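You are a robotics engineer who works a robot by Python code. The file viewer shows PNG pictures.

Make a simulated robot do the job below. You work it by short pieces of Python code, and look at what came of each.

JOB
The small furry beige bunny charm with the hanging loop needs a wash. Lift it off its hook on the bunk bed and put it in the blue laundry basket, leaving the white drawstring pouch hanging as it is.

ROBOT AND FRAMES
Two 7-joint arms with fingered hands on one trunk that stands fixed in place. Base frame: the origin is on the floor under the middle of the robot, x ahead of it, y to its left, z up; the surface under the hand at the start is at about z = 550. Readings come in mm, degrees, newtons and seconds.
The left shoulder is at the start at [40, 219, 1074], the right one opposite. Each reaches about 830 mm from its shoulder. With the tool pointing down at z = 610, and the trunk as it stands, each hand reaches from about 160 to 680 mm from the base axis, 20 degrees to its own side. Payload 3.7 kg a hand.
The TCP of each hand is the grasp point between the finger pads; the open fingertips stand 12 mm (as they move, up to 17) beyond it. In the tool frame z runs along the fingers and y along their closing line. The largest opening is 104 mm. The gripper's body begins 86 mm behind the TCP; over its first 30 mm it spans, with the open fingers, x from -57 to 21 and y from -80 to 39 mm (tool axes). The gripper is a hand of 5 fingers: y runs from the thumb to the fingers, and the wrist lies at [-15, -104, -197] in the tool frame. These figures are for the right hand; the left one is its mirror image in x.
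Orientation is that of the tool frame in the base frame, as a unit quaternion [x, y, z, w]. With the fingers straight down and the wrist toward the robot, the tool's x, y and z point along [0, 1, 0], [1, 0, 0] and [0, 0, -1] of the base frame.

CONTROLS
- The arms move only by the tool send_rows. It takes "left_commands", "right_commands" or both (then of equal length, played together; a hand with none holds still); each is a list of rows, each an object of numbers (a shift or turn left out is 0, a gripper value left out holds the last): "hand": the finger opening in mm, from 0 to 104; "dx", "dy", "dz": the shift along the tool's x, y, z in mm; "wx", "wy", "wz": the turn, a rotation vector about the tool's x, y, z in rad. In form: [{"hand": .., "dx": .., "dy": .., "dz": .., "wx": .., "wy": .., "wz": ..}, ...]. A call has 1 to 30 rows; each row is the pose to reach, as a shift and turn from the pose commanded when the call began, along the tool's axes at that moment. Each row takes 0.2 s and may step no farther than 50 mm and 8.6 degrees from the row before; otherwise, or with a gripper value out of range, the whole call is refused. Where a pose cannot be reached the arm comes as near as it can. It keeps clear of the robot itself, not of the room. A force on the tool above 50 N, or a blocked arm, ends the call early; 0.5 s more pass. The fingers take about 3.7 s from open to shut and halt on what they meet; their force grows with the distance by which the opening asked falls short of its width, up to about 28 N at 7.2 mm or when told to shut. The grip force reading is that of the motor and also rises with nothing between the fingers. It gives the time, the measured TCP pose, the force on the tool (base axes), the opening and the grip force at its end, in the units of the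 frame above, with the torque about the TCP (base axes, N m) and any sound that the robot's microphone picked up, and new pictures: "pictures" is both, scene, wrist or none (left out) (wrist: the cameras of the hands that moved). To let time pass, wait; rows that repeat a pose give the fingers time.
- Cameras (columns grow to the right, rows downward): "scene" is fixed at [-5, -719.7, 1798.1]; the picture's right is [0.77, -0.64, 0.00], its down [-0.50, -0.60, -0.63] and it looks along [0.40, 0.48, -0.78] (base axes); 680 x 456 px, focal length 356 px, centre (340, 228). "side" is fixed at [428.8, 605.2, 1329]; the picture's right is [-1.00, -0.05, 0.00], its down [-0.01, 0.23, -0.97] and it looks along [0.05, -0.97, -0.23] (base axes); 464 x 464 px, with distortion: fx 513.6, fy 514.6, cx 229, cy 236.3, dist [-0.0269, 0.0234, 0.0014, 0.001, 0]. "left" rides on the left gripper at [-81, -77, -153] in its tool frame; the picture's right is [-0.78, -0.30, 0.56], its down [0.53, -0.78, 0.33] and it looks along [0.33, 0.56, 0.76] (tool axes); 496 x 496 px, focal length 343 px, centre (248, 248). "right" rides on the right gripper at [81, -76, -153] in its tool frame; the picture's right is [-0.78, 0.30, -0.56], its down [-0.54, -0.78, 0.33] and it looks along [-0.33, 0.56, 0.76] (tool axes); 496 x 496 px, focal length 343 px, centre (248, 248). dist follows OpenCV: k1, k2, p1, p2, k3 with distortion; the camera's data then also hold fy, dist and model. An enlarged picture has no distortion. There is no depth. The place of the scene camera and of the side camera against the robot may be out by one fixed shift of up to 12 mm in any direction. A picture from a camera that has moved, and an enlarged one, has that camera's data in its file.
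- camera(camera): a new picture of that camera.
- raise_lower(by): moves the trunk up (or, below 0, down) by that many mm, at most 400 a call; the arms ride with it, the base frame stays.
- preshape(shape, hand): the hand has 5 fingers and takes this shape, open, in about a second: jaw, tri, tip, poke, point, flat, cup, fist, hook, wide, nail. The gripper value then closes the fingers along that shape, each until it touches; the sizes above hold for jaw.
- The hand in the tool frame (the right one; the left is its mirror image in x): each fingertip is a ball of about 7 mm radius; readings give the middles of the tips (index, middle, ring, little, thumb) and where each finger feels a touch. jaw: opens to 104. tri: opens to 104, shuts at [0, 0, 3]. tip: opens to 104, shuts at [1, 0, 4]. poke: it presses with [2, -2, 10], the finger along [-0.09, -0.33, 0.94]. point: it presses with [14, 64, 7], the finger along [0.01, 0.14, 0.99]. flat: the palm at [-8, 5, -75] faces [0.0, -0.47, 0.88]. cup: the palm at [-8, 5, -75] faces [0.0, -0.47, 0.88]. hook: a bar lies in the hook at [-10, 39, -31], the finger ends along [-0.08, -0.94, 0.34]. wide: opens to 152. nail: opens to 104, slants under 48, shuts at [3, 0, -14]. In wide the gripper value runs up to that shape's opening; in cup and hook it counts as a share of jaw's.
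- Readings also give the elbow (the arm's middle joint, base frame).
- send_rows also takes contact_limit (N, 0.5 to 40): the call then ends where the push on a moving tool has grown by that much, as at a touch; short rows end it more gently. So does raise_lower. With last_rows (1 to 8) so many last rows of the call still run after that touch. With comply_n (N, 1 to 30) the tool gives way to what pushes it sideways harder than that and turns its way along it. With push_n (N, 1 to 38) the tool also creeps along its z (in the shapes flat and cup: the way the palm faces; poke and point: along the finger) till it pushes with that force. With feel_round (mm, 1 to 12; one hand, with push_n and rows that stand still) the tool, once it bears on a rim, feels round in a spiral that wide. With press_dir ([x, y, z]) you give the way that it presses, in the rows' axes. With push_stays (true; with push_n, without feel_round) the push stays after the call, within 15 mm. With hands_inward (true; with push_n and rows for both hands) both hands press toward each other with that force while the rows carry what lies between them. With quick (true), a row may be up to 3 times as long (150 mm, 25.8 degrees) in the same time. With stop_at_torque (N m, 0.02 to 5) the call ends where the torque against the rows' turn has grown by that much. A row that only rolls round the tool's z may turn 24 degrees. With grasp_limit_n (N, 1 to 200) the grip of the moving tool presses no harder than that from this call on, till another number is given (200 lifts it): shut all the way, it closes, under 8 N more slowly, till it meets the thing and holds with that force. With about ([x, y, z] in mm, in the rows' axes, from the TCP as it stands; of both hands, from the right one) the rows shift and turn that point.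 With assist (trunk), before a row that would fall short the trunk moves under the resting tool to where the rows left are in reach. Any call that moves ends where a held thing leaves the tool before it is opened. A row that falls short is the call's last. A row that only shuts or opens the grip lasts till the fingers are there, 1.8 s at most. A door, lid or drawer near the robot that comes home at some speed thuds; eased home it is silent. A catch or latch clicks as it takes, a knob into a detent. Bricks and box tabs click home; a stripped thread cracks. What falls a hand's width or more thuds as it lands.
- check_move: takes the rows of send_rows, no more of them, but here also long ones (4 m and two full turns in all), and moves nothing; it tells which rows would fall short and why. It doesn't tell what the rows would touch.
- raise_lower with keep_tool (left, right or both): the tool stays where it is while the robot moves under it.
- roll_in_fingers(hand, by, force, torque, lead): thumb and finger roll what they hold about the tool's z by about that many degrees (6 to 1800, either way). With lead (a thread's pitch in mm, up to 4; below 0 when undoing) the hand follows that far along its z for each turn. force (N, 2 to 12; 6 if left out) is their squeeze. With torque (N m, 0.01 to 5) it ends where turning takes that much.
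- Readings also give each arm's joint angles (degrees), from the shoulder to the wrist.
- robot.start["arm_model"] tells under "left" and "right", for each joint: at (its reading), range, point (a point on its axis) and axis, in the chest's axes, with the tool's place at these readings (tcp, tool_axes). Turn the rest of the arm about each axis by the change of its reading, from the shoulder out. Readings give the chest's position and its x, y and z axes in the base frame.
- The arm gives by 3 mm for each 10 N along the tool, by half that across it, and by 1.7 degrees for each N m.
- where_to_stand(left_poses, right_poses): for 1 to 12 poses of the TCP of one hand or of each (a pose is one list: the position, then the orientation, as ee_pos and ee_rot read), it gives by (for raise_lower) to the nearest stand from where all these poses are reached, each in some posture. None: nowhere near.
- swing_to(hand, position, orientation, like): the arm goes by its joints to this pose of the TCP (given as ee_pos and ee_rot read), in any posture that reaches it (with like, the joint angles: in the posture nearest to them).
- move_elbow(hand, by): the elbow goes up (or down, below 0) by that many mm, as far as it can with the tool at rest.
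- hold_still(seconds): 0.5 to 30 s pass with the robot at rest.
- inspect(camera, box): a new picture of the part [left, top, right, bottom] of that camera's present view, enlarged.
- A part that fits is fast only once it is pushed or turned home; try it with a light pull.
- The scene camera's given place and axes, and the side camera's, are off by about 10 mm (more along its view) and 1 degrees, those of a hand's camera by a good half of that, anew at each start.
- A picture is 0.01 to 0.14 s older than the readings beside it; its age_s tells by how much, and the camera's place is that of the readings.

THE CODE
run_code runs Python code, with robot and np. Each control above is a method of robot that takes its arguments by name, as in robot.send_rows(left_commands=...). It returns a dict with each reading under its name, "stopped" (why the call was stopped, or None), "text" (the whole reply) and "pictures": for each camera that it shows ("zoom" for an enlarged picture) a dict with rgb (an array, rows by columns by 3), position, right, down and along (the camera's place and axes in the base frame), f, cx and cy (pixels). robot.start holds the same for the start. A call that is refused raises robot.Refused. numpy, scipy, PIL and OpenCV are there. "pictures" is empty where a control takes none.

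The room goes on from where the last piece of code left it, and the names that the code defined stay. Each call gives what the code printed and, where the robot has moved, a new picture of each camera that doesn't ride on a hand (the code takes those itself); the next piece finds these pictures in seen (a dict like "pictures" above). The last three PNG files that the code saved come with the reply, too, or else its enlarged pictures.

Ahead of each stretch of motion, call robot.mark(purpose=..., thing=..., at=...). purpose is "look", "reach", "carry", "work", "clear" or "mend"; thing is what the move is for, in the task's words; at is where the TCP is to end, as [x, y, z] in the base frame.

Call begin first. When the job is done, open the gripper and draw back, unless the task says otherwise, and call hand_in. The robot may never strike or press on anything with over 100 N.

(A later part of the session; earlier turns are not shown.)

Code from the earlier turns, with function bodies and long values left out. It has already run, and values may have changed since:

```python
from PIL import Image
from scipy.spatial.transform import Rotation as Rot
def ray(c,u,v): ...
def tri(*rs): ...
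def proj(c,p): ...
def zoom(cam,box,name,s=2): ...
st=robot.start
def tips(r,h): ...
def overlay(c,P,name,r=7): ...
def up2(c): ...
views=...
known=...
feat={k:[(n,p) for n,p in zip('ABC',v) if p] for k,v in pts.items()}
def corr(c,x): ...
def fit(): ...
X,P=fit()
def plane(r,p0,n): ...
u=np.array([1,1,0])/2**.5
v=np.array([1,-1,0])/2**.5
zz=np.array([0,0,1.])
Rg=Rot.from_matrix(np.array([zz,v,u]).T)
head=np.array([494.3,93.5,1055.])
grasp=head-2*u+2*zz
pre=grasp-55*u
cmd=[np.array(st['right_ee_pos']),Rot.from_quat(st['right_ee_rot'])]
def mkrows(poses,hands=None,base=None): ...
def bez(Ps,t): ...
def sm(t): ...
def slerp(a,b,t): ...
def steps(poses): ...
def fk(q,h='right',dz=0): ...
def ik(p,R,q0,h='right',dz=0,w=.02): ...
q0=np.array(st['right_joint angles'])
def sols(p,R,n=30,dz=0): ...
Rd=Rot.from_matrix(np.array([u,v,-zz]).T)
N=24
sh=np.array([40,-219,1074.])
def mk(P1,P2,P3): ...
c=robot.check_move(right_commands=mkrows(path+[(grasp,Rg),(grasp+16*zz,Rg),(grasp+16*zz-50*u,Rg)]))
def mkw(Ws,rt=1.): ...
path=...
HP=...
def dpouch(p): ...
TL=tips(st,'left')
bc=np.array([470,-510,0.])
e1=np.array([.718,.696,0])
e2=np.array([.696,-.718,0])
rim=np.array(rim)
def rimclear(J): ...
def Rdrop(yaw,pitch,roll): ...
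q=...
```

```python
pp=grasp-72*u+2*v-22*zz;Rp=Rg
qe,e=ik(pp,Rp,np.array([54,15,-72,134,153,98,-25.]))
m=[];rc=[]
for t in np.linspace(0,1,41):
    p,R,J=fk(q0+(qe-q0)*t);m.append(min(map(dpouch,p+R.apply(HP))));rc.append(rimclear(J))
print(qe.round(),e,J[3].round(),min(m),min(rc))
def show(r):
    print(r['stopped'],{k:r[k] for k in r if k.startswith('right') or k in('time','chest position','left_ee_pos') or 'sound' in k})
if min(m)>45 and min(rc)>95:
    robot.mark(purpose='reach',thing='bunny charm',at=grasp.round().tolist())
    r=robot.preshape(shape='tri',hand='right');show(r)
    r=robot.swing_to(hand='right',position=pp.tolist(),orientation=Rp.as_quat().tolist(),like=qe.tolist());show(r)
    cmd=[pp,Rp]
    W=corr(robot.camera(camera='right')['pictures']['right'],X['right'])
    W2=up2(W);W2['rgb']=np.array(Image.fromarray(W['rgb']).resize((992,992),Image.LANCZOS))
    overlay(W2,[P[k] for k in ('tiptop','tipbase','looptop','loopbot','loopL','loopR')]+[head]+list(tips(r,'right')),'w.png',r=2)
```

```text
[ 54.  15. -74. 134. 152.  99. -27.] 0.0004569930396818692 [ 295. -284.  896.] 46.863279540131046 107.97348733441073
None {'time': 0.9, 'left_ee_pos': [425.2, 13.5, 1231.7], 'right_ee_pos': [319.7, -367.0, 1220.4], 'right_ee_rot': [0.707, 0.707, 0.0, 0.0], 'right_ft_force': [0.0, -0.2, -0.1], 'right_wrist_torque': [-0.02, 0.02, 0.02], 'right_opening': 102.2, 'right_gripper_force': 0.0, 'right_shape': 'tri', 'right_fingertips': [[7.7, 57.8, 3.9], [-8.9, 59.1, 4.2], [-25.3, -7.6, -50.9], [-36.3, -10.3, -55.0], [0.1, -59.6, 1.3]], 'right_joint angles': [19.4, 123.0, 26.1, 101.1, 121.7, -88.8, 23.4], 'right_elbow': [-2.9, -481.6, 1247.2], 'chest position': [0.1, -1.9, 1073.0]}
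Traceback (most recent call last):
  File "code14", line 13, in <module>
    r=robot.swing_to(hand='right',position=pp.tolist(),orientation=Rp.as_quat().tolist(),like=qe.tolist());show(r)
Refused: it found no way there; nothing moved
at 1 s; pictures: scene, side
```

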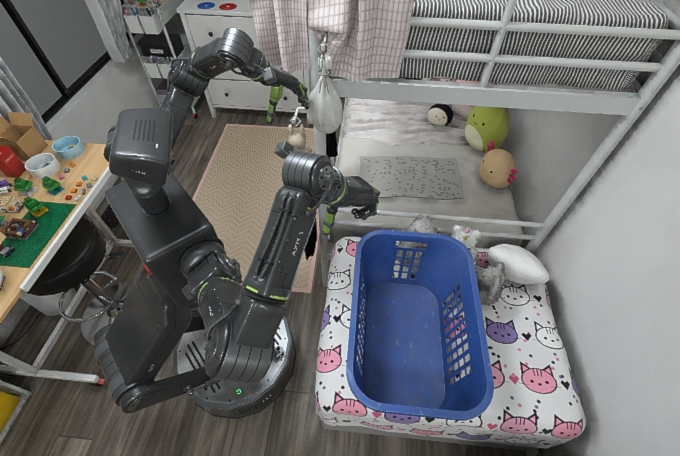

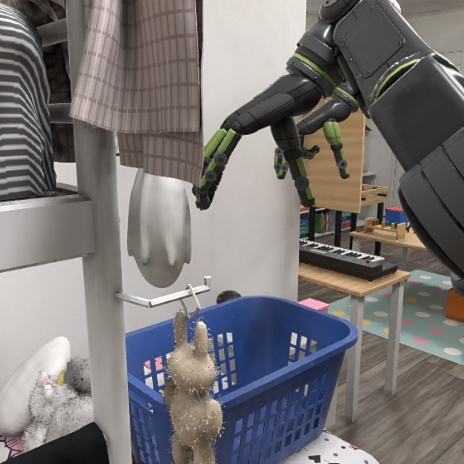

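```python
def pl(p,R):return [*map(float,p),*map(float,R.as_quat())]
for n,p in (('pp',pp),('pre',pre),('grasp',grasp),('out',grasp+16*zz-45*u)):
    print(n,robot.where_to_stand(right_poses=[pl(p,Rg)])['text'])
N=27
for like in ([54,15,-74,134,152,99,-27],[42,13,-67,134,145,92,-35],[55,5,-67,125,-26,-92,149]):
    qe,e=ik(pre,Rg,np.array(like,float))
    path=[fk(q0+(qe-q0)*i/N)[:2] for i in range(1,N+1)]
    print(steps(path),robot.check_move(right_commands=mkrows(path+[(grasp,Rg),(grasp+16*zz,Rg),(grasp+16*zz-45*u,Rg)]))['text'][:400])
```

```text
pp by: -100.0
pre by: -100.0
grasp by: -100.0
out by: -100.0
(np.float64(33.89576295975993), np.float64(7.984826671456572)) every row is in reach
right fingertips at the last pose, as now bent (base frame): [[504.0, 23.0, 1083.0], [505.0, 23.0, 1066.0], [419.0, 32.0, 1050.0], [414.0, 29.0, 1039.0], [420.0, 105.0, 1075.0]]
(np.float64(34.54199912212896), np.float64(7.797696429562627)) every row is in reach
right fingertips at the last pose, as now bent (base frame): [[504.0, 23.0, 1083.0], [505.0, 23.0, 1066.0], [419.0, 32.0, 1050.0], [414.0, 29.0, 1039.0], [420.0, 105.0, 1075.0]]
(np.float64(47.341776087732526), np.float64(8.135305224329588)) right hand would fall short: row 22, 23, 24, 25, 26, 27, 28, 29, 30 (row 22: joint 1, 7 at its end (1 is at the shoulder); short by 42.0 mm and 6.0 degrees; another posture of the arm reaches the last pose; with assist the robot looks for a place from which the rows are in reach)
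right fingertips at the last pose, as now bent (base frame): [[504.0, 23.0, 1083.0], [505.0, 23.0, 1066.0], [419.0, 32.
at 1 s; pictures: scene, side
```

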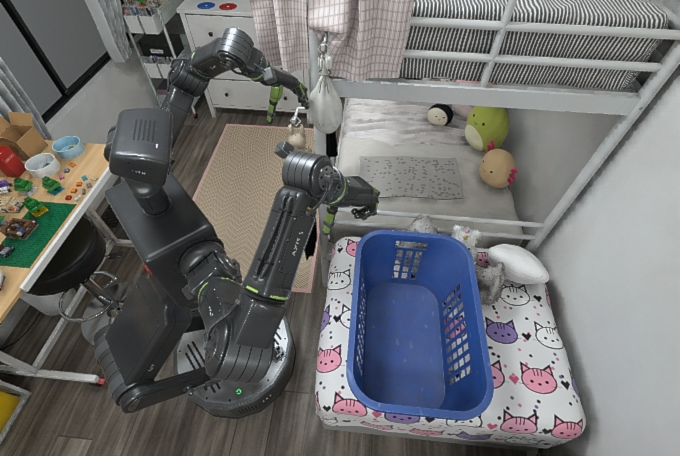

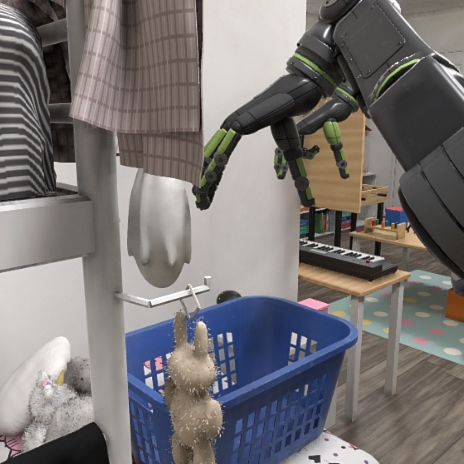

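```python
qe,e=ik(pre,Rg,np.array([48,14,-70,134,148,95,-31.]))
def reachpose(t):
    p,R,_=fk(q0+(qe-q0)*t);p=p+(1-t)*(cmd[0]-fk(q0)[0])
    p[2]=cmd[0][2]+(pre[2]-cmd[0][2])*sm(t/.9)
    return p,R
ts=np.r_[.015,.045,np.linspace(.08,.92,24),.95,.975,.992,1.]
path=[reachpose(t) for t in ts];print(len(path),steps(path))
q=q0.copy()
for p,R in path:
    q,e=ik(p,R,q);J=fk(q)[2]
    print(p.round(),q.round(),round(e),'el',J[3].round(),'wr',J[5].round(),'pouch',round(min(map(dpouch,p+R.apply(HP)))),'rim',round(rimclear(J)))
print(robot.check_move(right_commands=mkrows(path[2:-2]+path[-1:]+[(grasp,Rg),(grasp+16*zz,Rg),(grasp+16*zz-45*u,Rg)]))['text'][:400])
```

```text
30 (np.float64(30.082233830589047), np.float64(7.674184425699501))
[ 328. -366. 1220.] [ 19. 121.  26. 100. 122. -87.  22.] 0 el [   1. -486. 1241.] wr [ 219. -392. 1414.] pouch 337 rim 460
[ 344. -362. 1219.] [ 18. 118.  27. 100. 123. -83.  21.] 0 el [  10. -496. 1227.] wr [ 227. -409. 1404.] pouch 324 rim 442
[ 363. -355. 1217.] [ 16. 114.  27. 100. 124. -78.  19.] 0 el [  19. -506. 1209.] wr [ 237. -427. 1388.] pouch 309 rim 421
[ 382. -347. 1213.] [ 15. 109.  28. 100. 124. -72.  18.] 0 el [  28. -516. 1187.] wr [ 249. -441. 1366.] pouch 293 rim 396
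[ 399. -337. 1208.] [ 13. 105.  28. 102. 125. -66.  16.] 0 el [  37. -524. 1165.] wr [ 260. -452. 1341.] pouch 279 rim 371
[ 416. -327. 1202.] [ 11. 100.  27. 103. 125. -59.  15.] 0 el [  44. -530. 1141.] wr [ 273. -459. 1312.] pouch 265 rim 346
[ 431. -316. 1195.] [  9.  96.  27. 105. 126. -51.  13.] 0 el [  51. -534. 1119.] wr [ 285. -462. 1280.] pouch 253 rim 322
[ 446. -304. 1187.] [  6.  93.  25. 108. 128. -42.  10.] 0 el [  55. -536. 1099.] wr [ 298. -461. 1246.] pouch 243 rim 302
[ 459. -293. 1178.] [  4.  90.  23. 110. 133. -33.   4.] 0 el [  57. -536. 1085.] wr [ 310. -456. 1211.] pouch 233 rim 288
[ 472. -282. 1169.] [ 23.  83.   1. 111. 131. -27.   4.] 0 el [  72. -534. 1049.] wr [ 322. -448. 1176.] pouch 226 rim 250
[ 484. -271. 1160.] [ 22.  77.  -0. 113. 129. -21.   2.] 0 el [  85. -529. 1016.] wr [ 334. -436. 1142.] pouch 219 rim 217
[ 495. -260. 1150.] [ 22.  71.  -2. 114. 128. -15.   0.] 0 el [  97. -519.  984.] wr [ 344. -420. 1109.] pouch 214 rim 186
[ 505. -249. 1140.] [ 22.  64.  -4. 115. 126. -10.  -1.] 0 el [ 109. -505.  953.] wr [ 354. -401. 1078.] pouch 203 rim 158
[ 514. -237. 1130.] [ 21.  58.  -7. 115. 125.  -5.  -3.] 0 el [ 120. -488.  924.] wr [ 362. -380. 1050.] pouch 187 rim 136
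[ 522. -225. 1120.] [ 21.  53.  -9. 116. 124.  -1.  -4.] 0 el [ 129. -469.  899.] wr [ 368. -356. 1026.] pouch 172 rim 121
[ 530. -212. 1111.] [ 21.  48. -12. 116. 123.   5.  -5.] 0 el [ 137. -451.  879.] wr [ 373. -331. 1005.] pouch 157 rim 113
[ 537. -198. 1102.] [ 22.  44. -16. 116. 123.  10.  -7.] 0 el [ 144. -434.  864.] wr [ 375. -303.  988.] pouch 143 rim 111
[ 542. -182. 1093.] [ 22.  40. -20. 117. 124.  16.  -9.] 0 el [ 151. -418.  852.] wr [ 375. -275.  976.] pouch 129 rim 112
[ 545. -164. 1085.] [ 23.  37. -24. 118. 126.  23. -12.] 0 el [ 159. -403.  843.] wr [ 373. -245.  968.] pouch 115 rim 115
[ 547. -144. 1077.] [ 24.  34. -28. 119. 129.  29. -16.] 0 el [ 167. -387.  835.] wr [ 368. -216.  963.] pouch 102 rim 119
[ 547. -123. 1071.] [ 25.  30. -31. 120. 131.  35. -20.] 0 el [ 175. -369.  829.] wr [ 361. -186.  963.] pouch 90 rim 124
[ 543. -100. 1066.] [ 27.  26. -35. 121. 134.  41. -24.] 0 el [ 184. -351.  823.] wr [ 352. -157.  966.] pouch 81 rim 131
[ 537.  -75. 1062.] [ 28.  23. -38. 123. 137.  48. -28.] 0 el [ 192. -330.  818.] wr [ 339. -129.  972.] pouch 76 rim 140
[ 528.  -50. 1059.] [ 29.  19. -41. 124. 139.  54. -33.] 0 el [ 200. -308.  814.] wr [ 325. -102.  982.] pouch 77 rim 150
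[ 516.  -24. 1057.] [ 30.  14. -44. 126. 141.  61. -38.] 0 el [ 207. -284.  811.] wr [308. -77. 994.] pouch 69 rim 162
[ 500.    2. 1057.] [ 31.  10. -47. 128. 143.  68. -43.] 0 el [ 214. -258.  811.] wr [ 289.  -54. 1009.] pouch 57 rim 176
[ 484.   22. 1057.] [ 32.   6. -49. 129. 144.  74. -47.] 0 el [ 218. -236.  811.] wr [ 272.  -37. 1021.] pouch 53 rim 189
[ 470.   38. 1057.] [ 33.   2. -52. 130. 144.  80. -50.] 0 el [ 221. -217.  813.] wr [ 257.  -24. 1032.] pouch 55 rim 201
[ 459.   48. 1057.] [ 33.   0. -53. 131. 144.  83. -53.] 0 el [ 223. -204.  814.] wr [ 246.  -16. 1039.] pouch 59 rim 209
[ 454.   53. 1057.] [ 33.  -1. -54. 131. 144.  85. -54.] 0 el [ 223. -198.  815.] wr [ 241.  -12. 1042.] pouch 61 rim 213
every row is in reach
right fingertips at the last pose, as now bent (base frame): [[504.0, 23.0, 1083.0], [505.0, 23.0, 1066.0], [419.0, 32.0, 1050.0], [414.0, 29.0, 1039.0], [420.0, 105.0, 1075.0]]
at 1 s; pictures: scene, side
```

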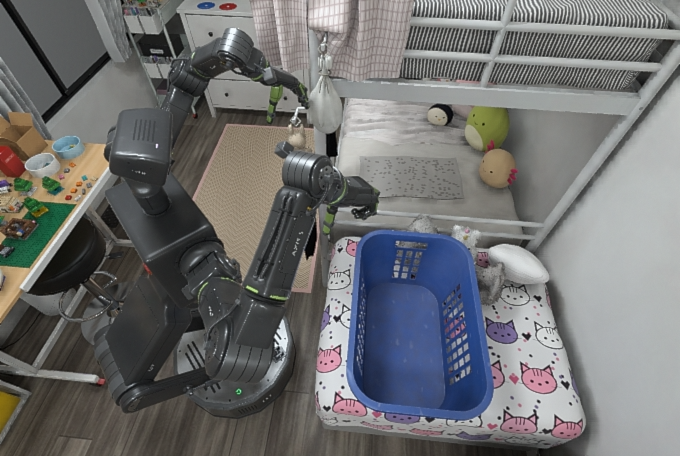

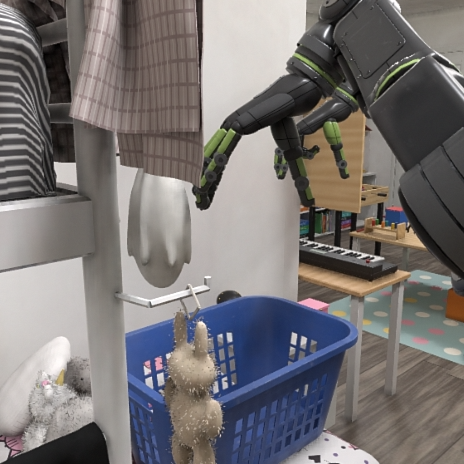

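```python
def go(path,hands=None,**kw):
    global cmd
    r=robot.send_rows(right_commands=mkrows(path,hands),**kw);show(r)
    cmd=[np.array(path[-1][0]),path[-1][1]] if not r['stopped'] else [np.array(r['right_ee_pos']),Rot.from_quat(r['right_ee_rot'])]
    return r
def wristpic(name,Ps,cam='right'):
    W=corr(robot.camera(camera=cam)['pictures'][cam],X[cam])
    W2=up2(W);W2['rgb']=np.array(Image.fromarray(W['rgb']).resize((992,992),Image.LANCZOS))
    overlay(W2,Ps,name,r=2);return W2
def zc(cam,box,name,Ps=(),r=2):
    c=corr(zoom(cam,box,name),X[cam]);overlay(c,Ps,name,r);return c
robot.mark(purpose='reach',thing='bunny charm',at=grasp.round().tolist())
r=go(path,hands=86)
KP=[P[k] for k in ('tiptop','tipbase','looptop','loopbot','loopL','loopR')]+[head]
W=wristpic('w.png',KP+list(tips(r,'right')))
B1=zc('side',[110,240,330,460],'b.png',KP+list(tips(r,'right')))
A1=zc('scene',[250,85,350,185],'a.png',KP+list(tips(r,'right')))
```

```text
None {'time': 8.7, 'left_ee_pos': [426.1, 15.4, 1233.7], 'right_ee_pos': [454.2, 54.1, 1058.3], 'right_ee_rot': [0.653, 0.271, 0.654, -0.27], 'right_ft_force': [1.3, 0.1, -0.1], 'right_wrist_torque': [0.0, 0.01, 0.01], 'right_opening': 85.9, 'right_gripper_force': 0.0, 'right_shape': 'tri', 'right_fingertips': [[9.9, 50.3, 4.2], [-9.1, 50.0, 3.7], [-24.9, -7.2, -56.4], [-36.3, -8.1, -62.4], [-0.3, -52.0, 3.7]], 'right_joint angles': [34.6, -0.3, -54.4, 131.3, 144.2, 86.1, -52.8], 'right_elbow': [230.6, -202.0, 820.1], "right joints allow a turn about the tool's z of": [20.0, -300.0], 'chest position': [0.8, -0.5, 1073.4]}
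at 9 s; pictures: scene, side, w.png, b.png, a.png
```

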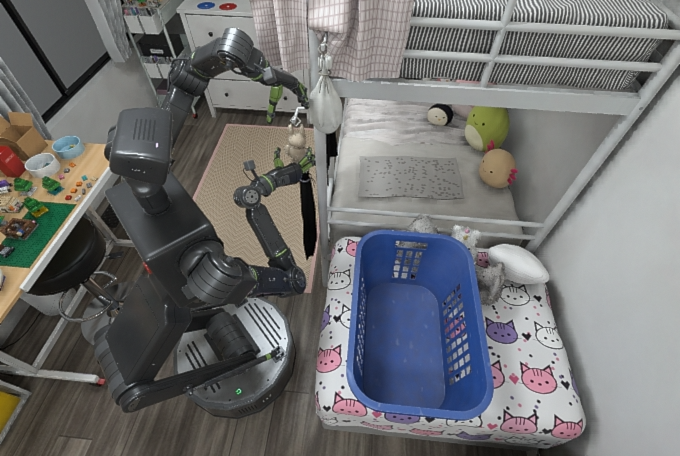

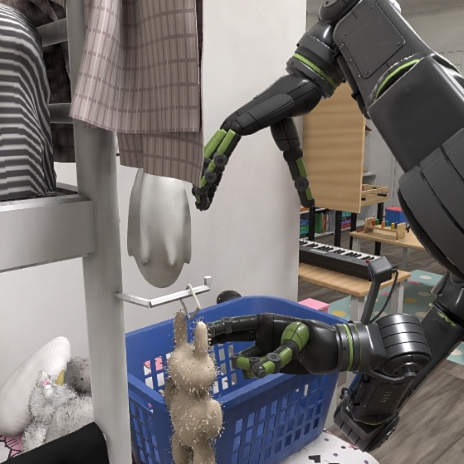

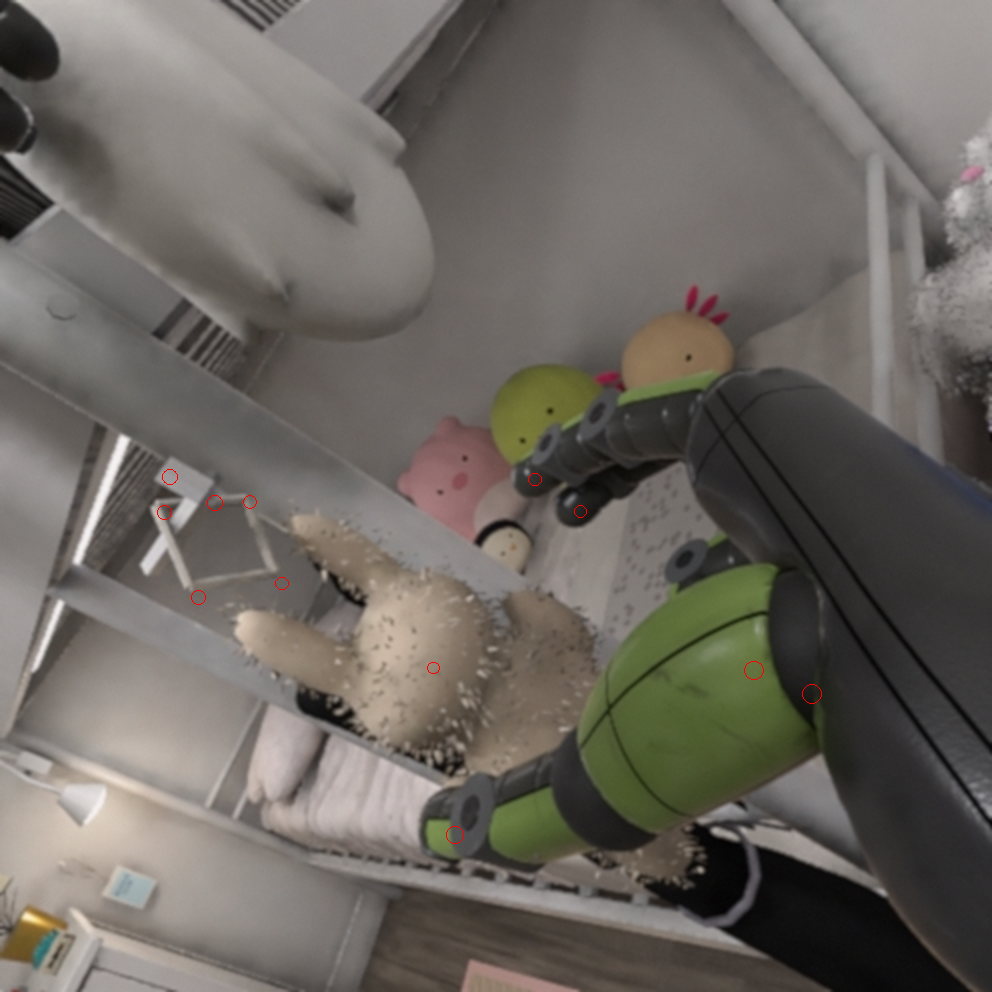

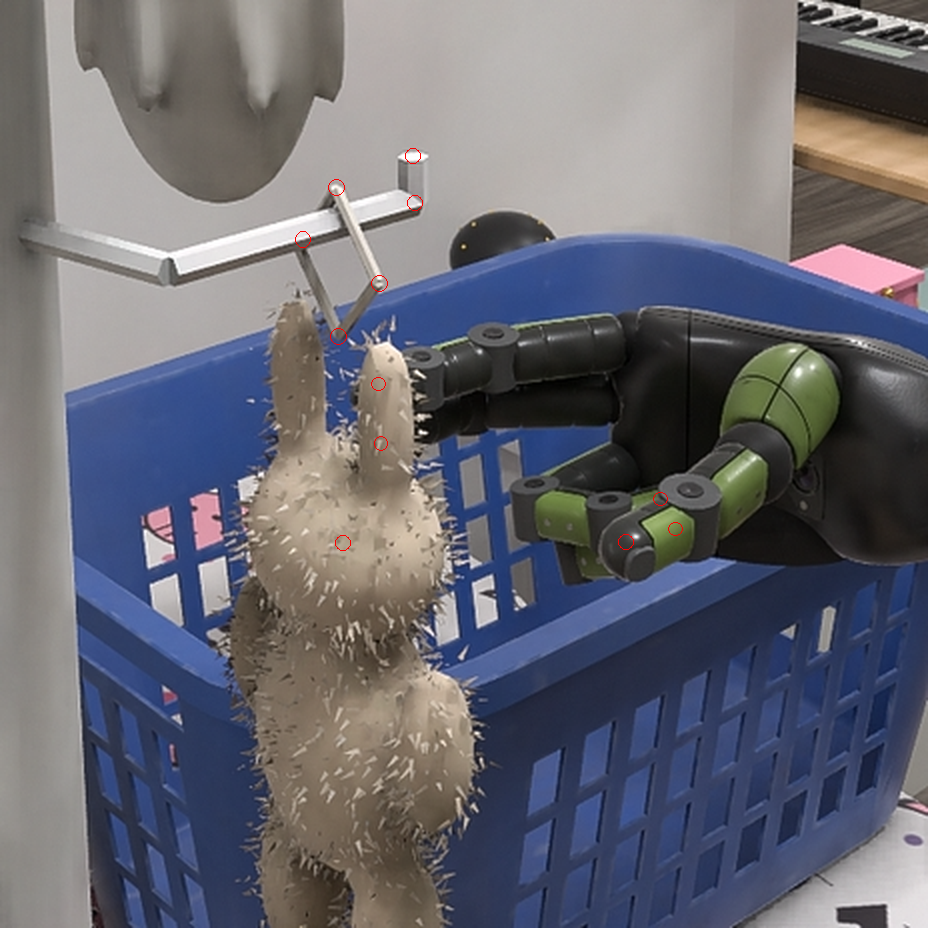

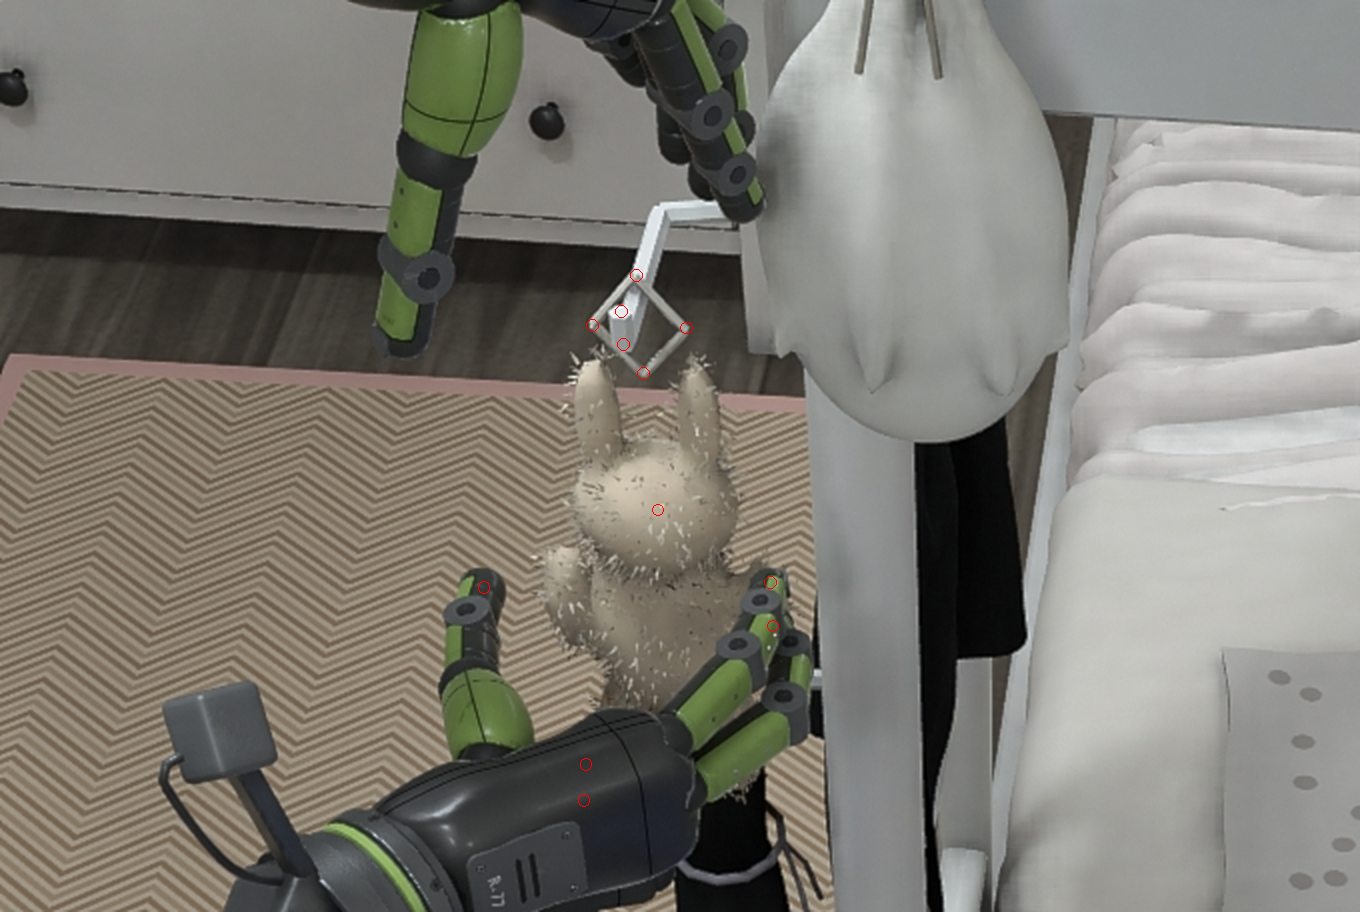

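```python
Wr=up2(robot.camera(camera='right')['pictures']['right']);views['W']=(Wr,'right')
views['B1']=(zoom('side',[110,240,330,460],'/tmp/b.png'),'side');views['A1']=(zoom('scene',[250,85,350,185],'/tmp/a.png'),'scene')
T1=tips(r,'right')
known+= [('W',T1[0],(532,477)),('W',T1[1],(577,507)),('B1',T1[4],(628,545)),('A1',T1[4],(483,591)),('A1',T1[0],(768,588))]
for k,p in {'looptop':(154,505),'loopbot':(274,572),'loopL':(190,587),'loopR':(245,495),'eye2':(689,357),'pink':(972,174),'earL':(238,625),'earR':(292,522)}.items():feat[k].append(('W',p))
feat['head']=[('A',(672,790)),('H',(425,440)),('C',(585,520)),('W',(424,658))]
X,P=fit()
Rr=Rot.from_quat(r['right_ee_rot']);pr=np.array(r['right_ee_pos'])
c=corr(views['B1'][0],X['side'])
for px in [(535,483),(607,498)]:print('ring joint',Rr.inv().apply(plane(ray(c,*px),pr-17*zz,zz)-pr))
Z=zc('right',[60,200,330,470],'w.png',[P['head']])
```

```text
{'scene': array([ 3.31, 10.5 , -2.1 , -0.26,  0.34, -0.41]), 'side': array([ 1.89,  2.19,  3.94, -0.03,  0.02, -0.03]), 'left': array([-4.35,  1.71, -4.86,  0.14, -0.78, -0.15]), 'right': array([-6.55,  1.42,  1.05,  0.54,  0.15,  0.37])} 26.553834671585996
tiptop [ 477.3   73.9 1157.3] [0.4, 0.1, 0.3]
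tipbase [ 476.9   73.9 1144.6] [0.4, 0.4]
bend [ 530.2  127.5 1145.4] [0.1, 0.1]
looptop [ 495.1   91.3 1154.5] [0.3, 0.2, 0.3]
loopbot [ 494.9   91.8 1115.4] [0.2, 0.8, 0.7]
loopL [ 483.   102.7 1134. ] [0.5, 0.4, 0.5]
loopR [ 505.8   79.  1135.5] [0.3, 0.1, 0.4]
earL [ 482.7  105.  1117.9] [0.6, 0.6, 0.8]
earR [ 507.6   78.7 1118.8] [0.6, 0.2, 0.5, 0.4]
eye1 [1395.6 -143.1  639.8] [1.5, 0.9, 0.6]
eye2 [1364.5 -212.5  639.6] [0.6, 0.9, 0.6, 1.0]
cloth [1222.4 -198.4  538.8] [1.1, 1.4, 2.3]
pink [ 885.2 -402.2  754.4] [0.4, 0.9, 1.1, 0.8]
catear [621.1 -36.5 546.5] [1.1, 5.4, 4.9]
rug [489.3  99.6  21. ] [4.4, 4.4]
hole [ 494.  -721.7  730.1] [0.3, 0.3, 0.5]
nose [ 219.9 -392.7  531.2] [1.1, 1.1]
str1 [ 518.1   -8.9 1266.4] [0.0, 0.0]
str2 [ 534.8  -25.7 1266.4] [0.2, 0.2]
slot1 [ 624.6 -284.5  789. ] [0.0, 0.0]
slot2 [ 700.5 -362.8  791.6] [0.8, 0.8]
mark [ 487.  -538.2  561.9] [0.5, 0.5]
head [ 493.9   92.  1058.2] [0.1, 1.0, 0.2, 1.1]
[-0.1 -0.4 -1.2  0.2 -0.8 -0.6 -0.2  0.3 -0.2 -1.7  0.3  0.5  1.   0.5 -0.2  0.5  0.5  1.  -0.5  0.3 -1.6  0.2 -0.1 -0.6  0.6  0.  -0.   0.5  0.6  0.2  0.3
 -0.9 -1.3 -0.7 -0.9 -0.4 -0.5 -0.  -0.4 -0.9 -0.1 -0.4  0.1  0.1  0.3  0.7  0.8  1.7 -0.6 -0.2  0.  -0.5]
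ring joint [-17.01255015  18.29634011 -27.79329193]
ring joint [-16.96706755  -2.62958701 -36.71312968]
at 9 s; pictures: b.png, a.png, w.png
```

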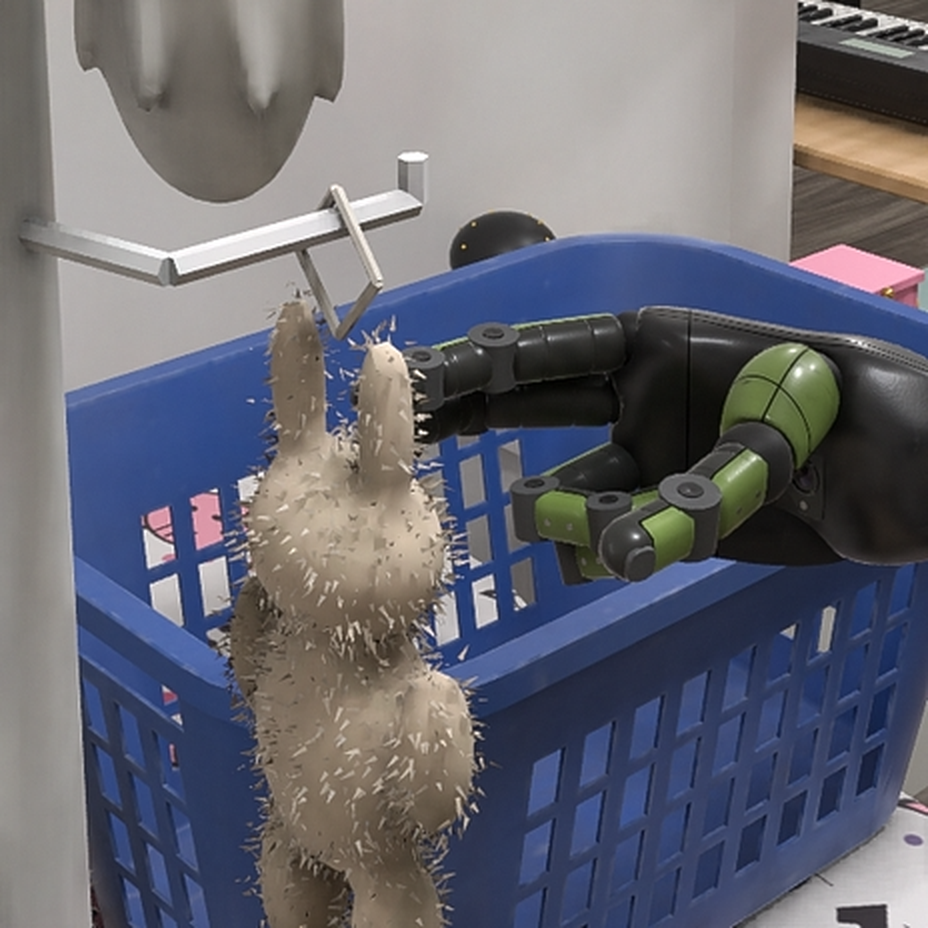

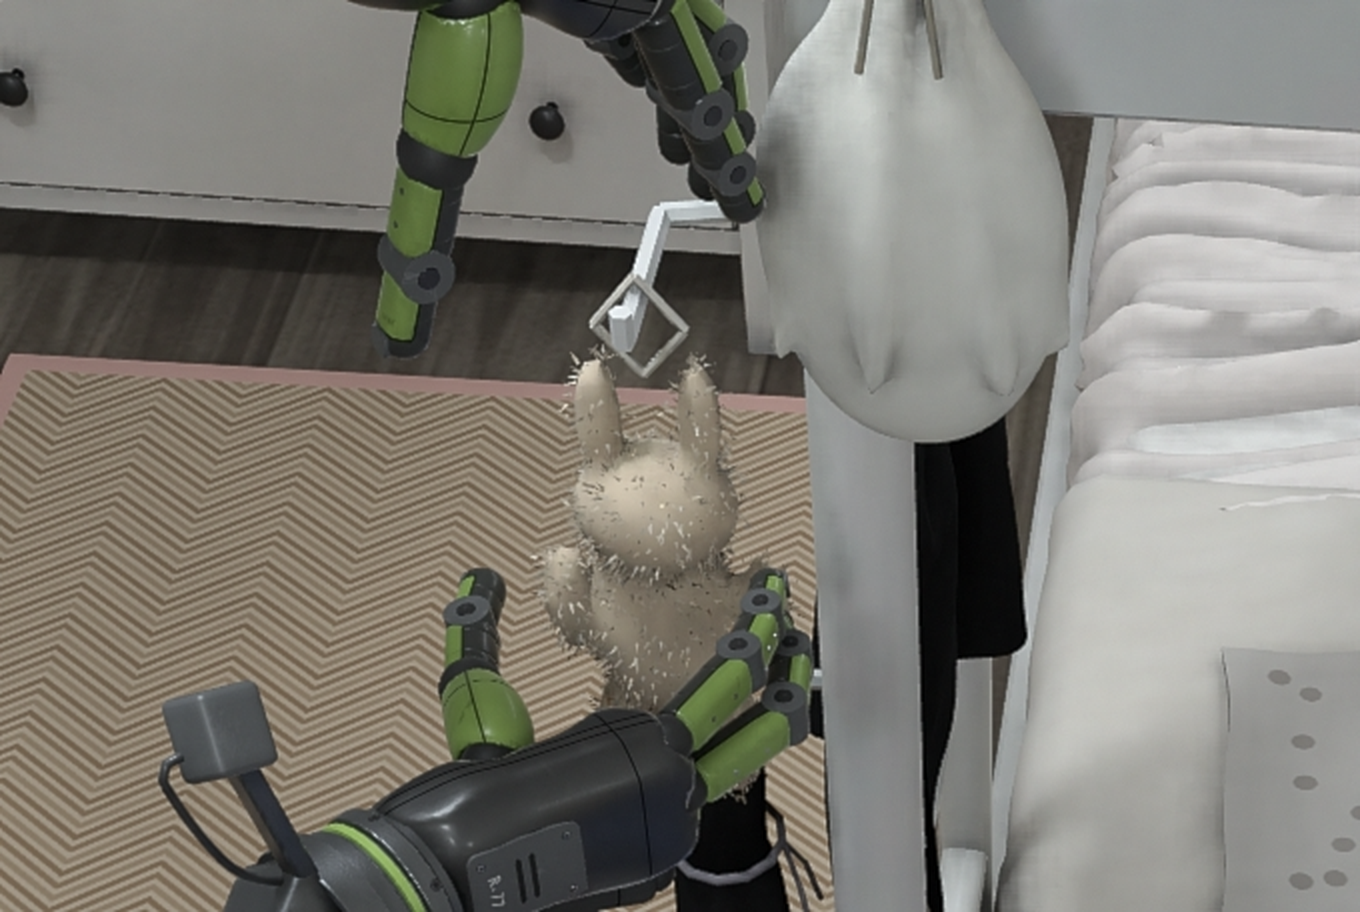

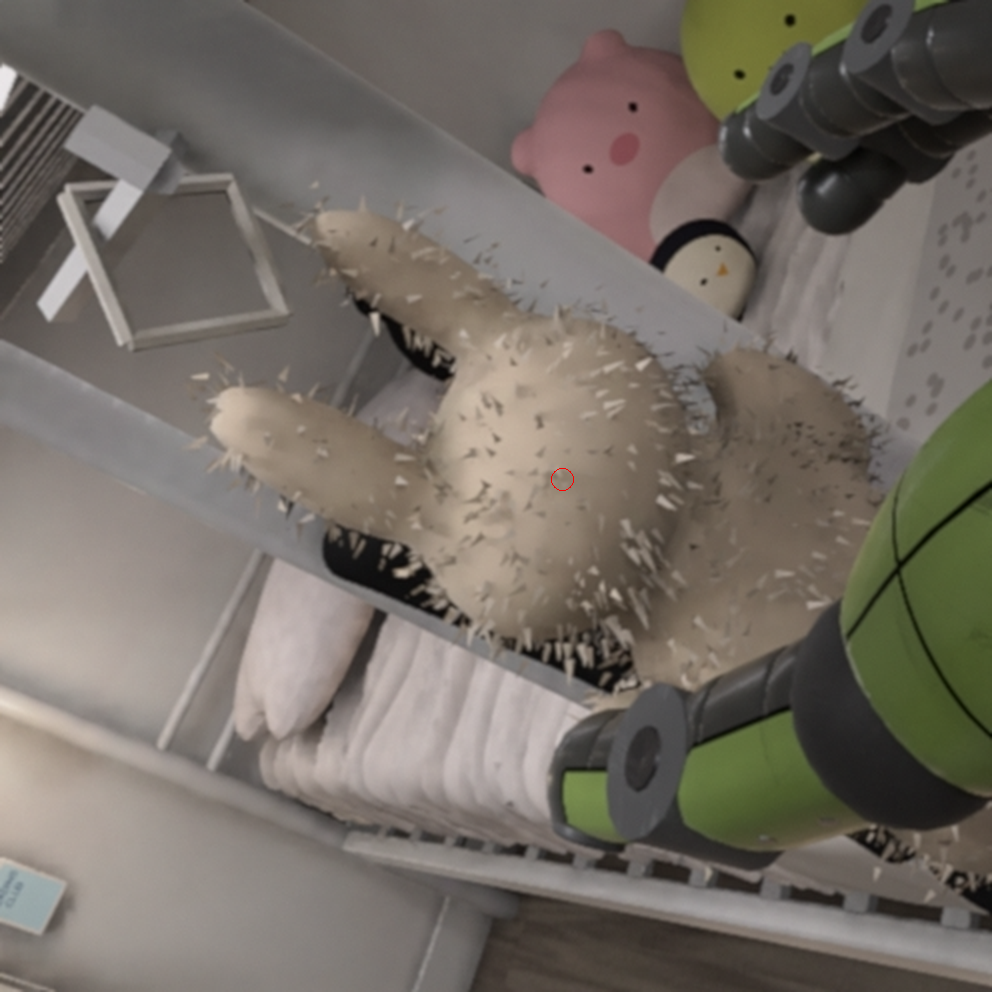

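```python
head=np.array([494.3,92,1058.])
grasp=head-2*u+.9*v-(pr-cmd[0])
robot.mark(purpose='reach',thing='bunny charm',at=grasp.round().tolist())
p0=cmd[0].copy()
path=[(p0+(grasp-p0)*sm(i/7),Rg) for i in range(1,8)]+[(grasp,Rg)]*3
r=go(path,hands=[86,85,83,81,79,77,74,66,58,40],grasp_limit_n=10)
print(r['text'])
KP=[P[k] for k in ('tiptop','tipbase','looptop','loopbot','loopL','loopR')]+[head]
Z=zc('right',[0,170,326,496],'w.png',KP,1)
B2=zc('side',[130,260,270,400],'b.png',KP,1)
A2=zc('scene',[260,90,336,166],'a.png',KP,1)
```

```text
None {'time': 11.8, 'left_ee_pos': [426.1, 15.6, 1233.8], 'right_ee_pos': [492.6, 90.3, 1059.4], 'right_ee_rot': [0.653, 0.271, 0.653, -0.271], 'right_ft_force': [-0.2, -0.8, 0.2], 'right_mean force': [-0.3, 0.19, 0.42], 'right_wrist_torque': [-0.01, -0.03, -0.01], 'right_opening': 57.6, 'right_gripper_force': 10.0, 'right_shape': 'tri', 'right_fingertips': [[8.2, 34.7, 3.7], [-8.2, 36.5, 3.2], [-24.4, -7.6, -63.7], [-35.4, -7.0, -68.8], [-0.3, -38.0, 3.7]], 'right_touch': [[6.5, 29.0, 3.0], [-8.6, 31.5, 4.9], None, None, [-1.3, -31.9, 1.7]], 'right_joint angles': [42.6, -1.6, -57.0, 119.7, 146.8, 84.2, -44.7], 'right_elbow': [265.5, -192.6, 847.6], "right joints allow a turn about the tool's z of": [30.0, -300.0], 'chest position': [0.9, -0.3, 1073.7]}
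time: 11.8
left_ee_pos: [426.1, 15.6, 1233.8]
left_ee_rot: [0.707, 0.707, 0.0, -0.001]
left_ft_force: [-0.1, 0.3, -0.1]
left_mean force: [0.07, -0.14, 0.07]
left_wrist_torque: [-0.01, -0.01, 0.0]
left_opening: 103.7
left_gripper_force: 0.0
left_shape: jaw
left_fingertips: [[-5.6, 58.1, 2.3], [11.7, 59.0, 3.3], [27.4, 60.2, -0.2], [42.5, 56.7, -18.9], [-0.3, -58.7, 1.9]]
left_joint angles: [129.3, 13.7, -71.1, 80.6, -91.0, 109.6, -113.0]
left_elbow: [281.8, 275.6, 1276.8]
right_ee_pos: [492.6, 90.3, 1059.4]
right_ee_rot: [0.653, 0.271, 0.653, -0.271]
right_ft_force: [-0.2, -0.8, 0.2]
right_mean force: [-0.3, 0.19, 0.42]
right_wrist_torque: [-0.01, -0.03, -0.01]
right_opening: 57.6
right_gripper_force: 10.0
right_shape: tri
right_fingertips: [[8.2, 34.7, 3.7], [-8.2, 36.5, 3.2], [-24.4, -7.6, -63.7], [-35.4, -7.0, -68.8], [-0.3, -38.0, 3.7]]
right_touch: [[6.5, 29.0, 3.0], [-8.6, 31.5, 4.9], -, -, [-1.3, -31.9, 1.7]]
right_joint angles: [42.6, -1.6, -57.0, 119.7, 146.8, 84.2, -44.7]
right_elbow: [265.5, -192.6, 847.6]
right joints allow a turn about the tool's z of: [30.0, -300.0]
trunk travel left (down, up): [-312.0, 160.0]
chest position: [0.9, -0.3, 1073.7]
chest axes: [[1.0, 0.0, -0.0014], [0.0, 1.0, -0.0005], [0.0014, 0.0005, 1.0]]
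at 12 s; pictures: scene, side, w.png, b.png, a.png
```

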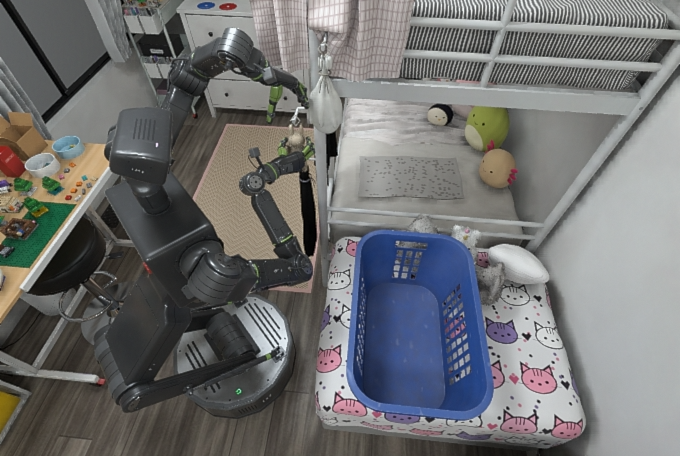

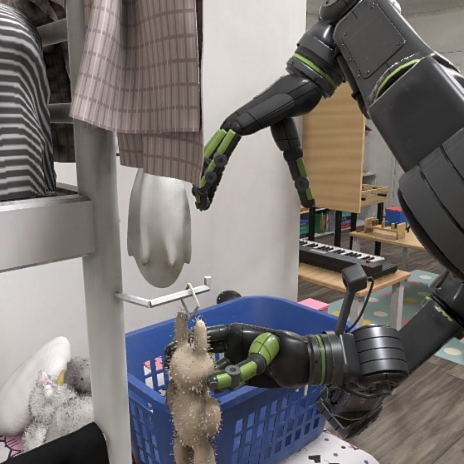

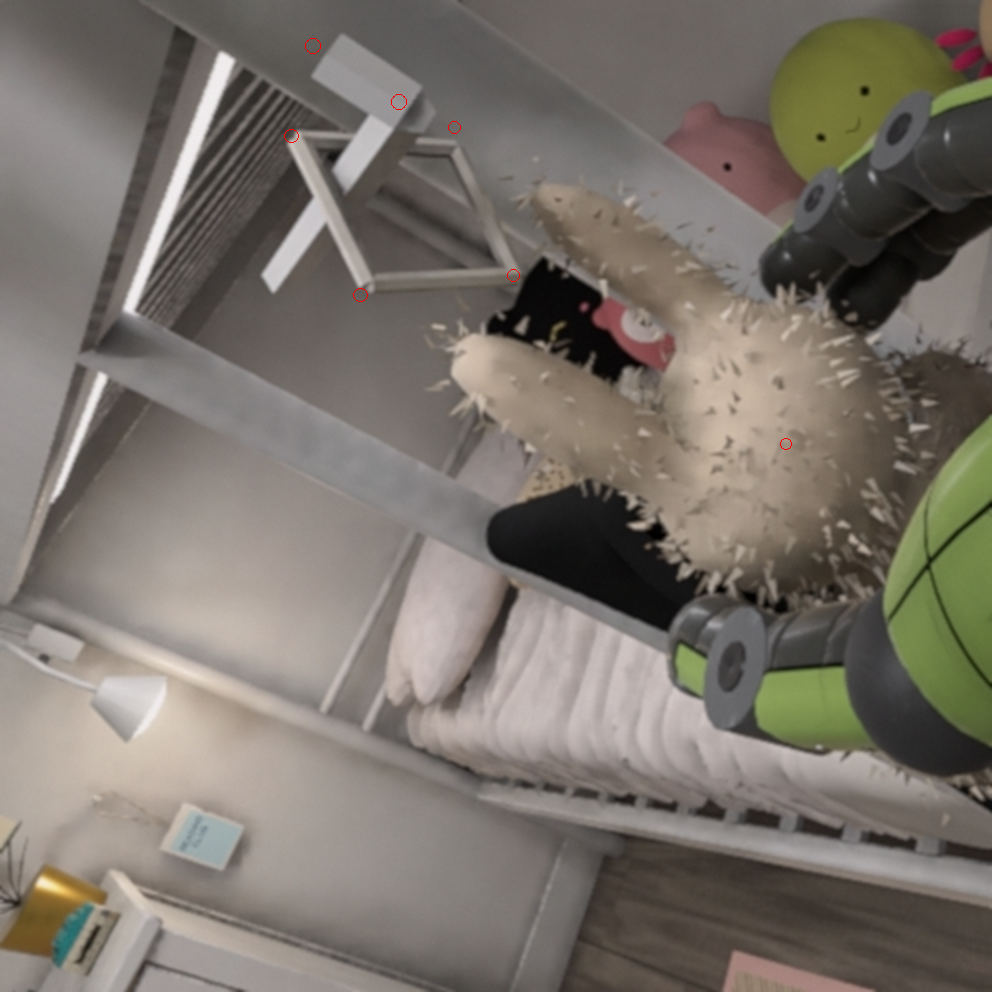

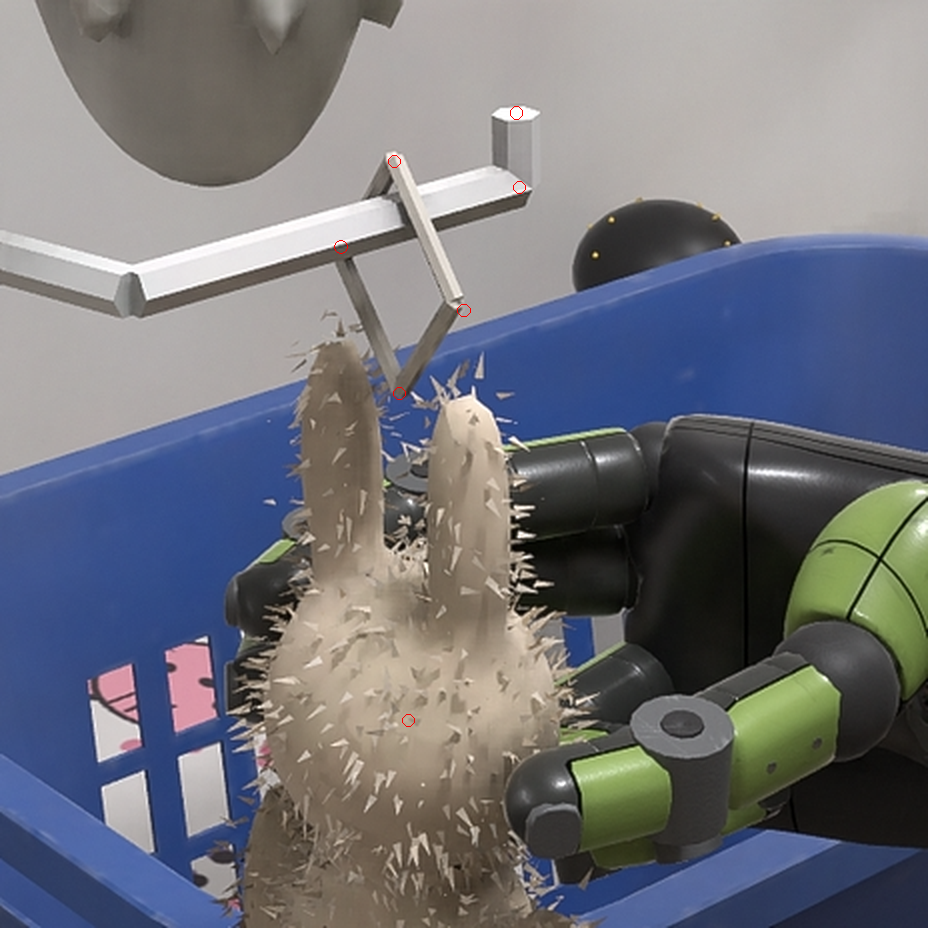

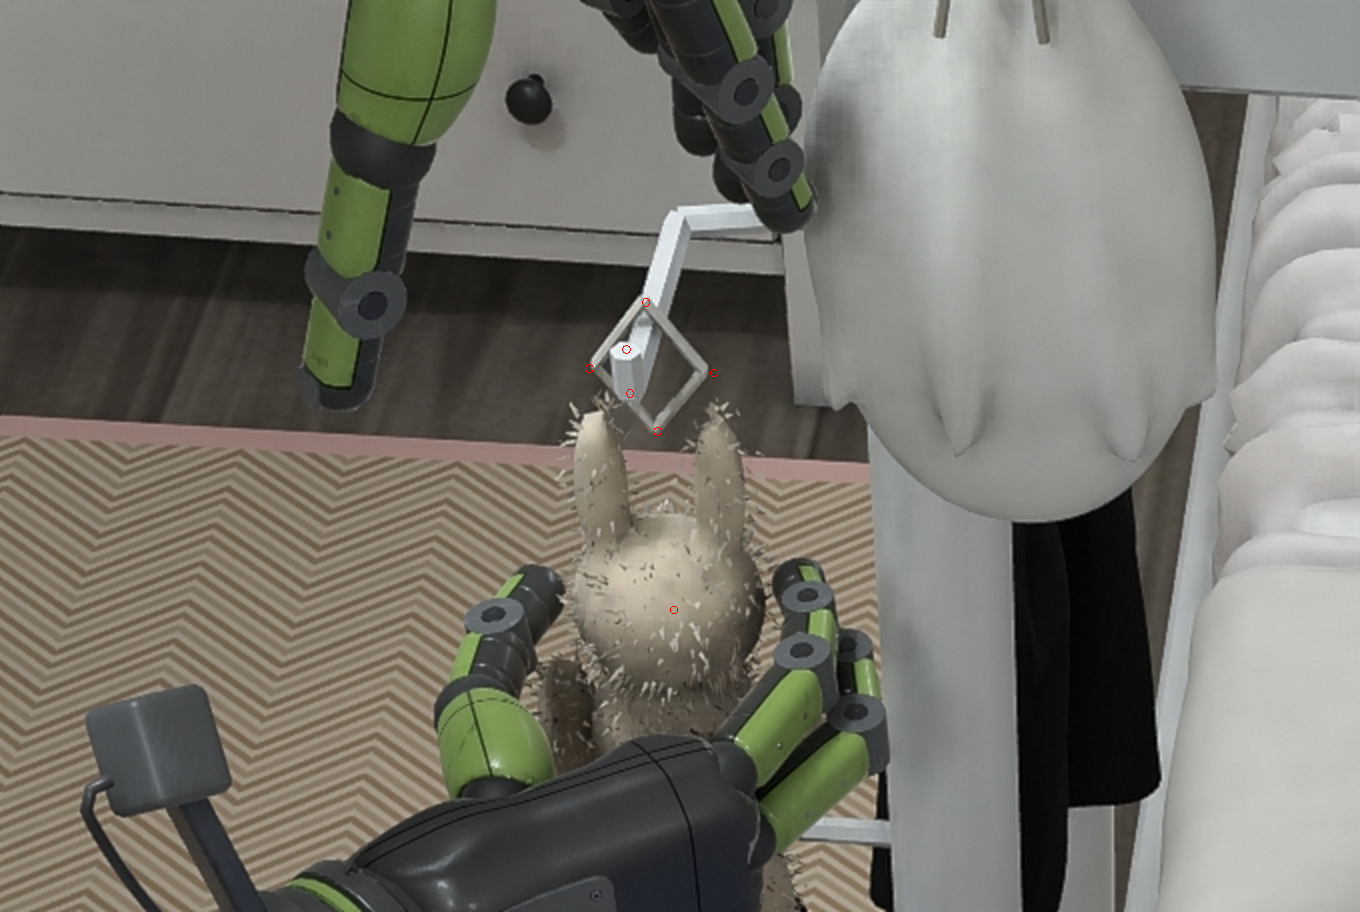

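```python
robot.mark(purpose='carry',thing='bunny charm',at=(grasp+15*zz-50*u).round().tolist())
path=[(grasp+a*zz-b*u,Rg) for a,b in ((3,0),(7,1),(11,3),(14,7),(15,12))]
r=go(path,contact_limit=4)
Z=zc('right',[0,170,200,370],'w.png',[],1)
B2=zc('side',[150,245,240,335],'b.png',[],1)
A2=zc('scene',[260,80,336,156],'a.png',[],1)
```

```text
None {'time': 13.3, 'left_ee_pos': [426.1, 15.5, 1233.8], 'right_ee_pos': [484.8, 82.2, 1072.7], 'right_ee_rot': [0.654, 0.271, 0.653, -0.271], 'right_ft_force': [0.9, 0.4, -0.2], 'right_wrist_torque': [0.05, -0.02, 0.02], 'right_opening': 46.0, 'right_gripper_force': 10.0, 'right_shape': 'tri', 'right_fingertips': [[8.6, 29.4, 3.6], [-7.7, 30.6, 4.4], [-24.9, -4.7, -66.1], [-36.8, -4.2, -70.5], [-0.1, -31.2, 2.9]], 'right_touch': [[7.8, 24.1, 4.1], [-8.6, 26.2, 4.6], None, None, [-1.0, -26.1, 1.5]], 'right_joint angles': [46.4, 0.1, -57.9, 122.5, 149.8, 88.8, -44.0], 'right_elbow': [278.7, -202.5, 865.1], "right joints allow a turn about the tool's z of": [30.0, -290.0], 'chest position': [1.0, -0.4, 1073.8]}
at 13 s; pictures: scene, side, w.png, b.png, a.png
```

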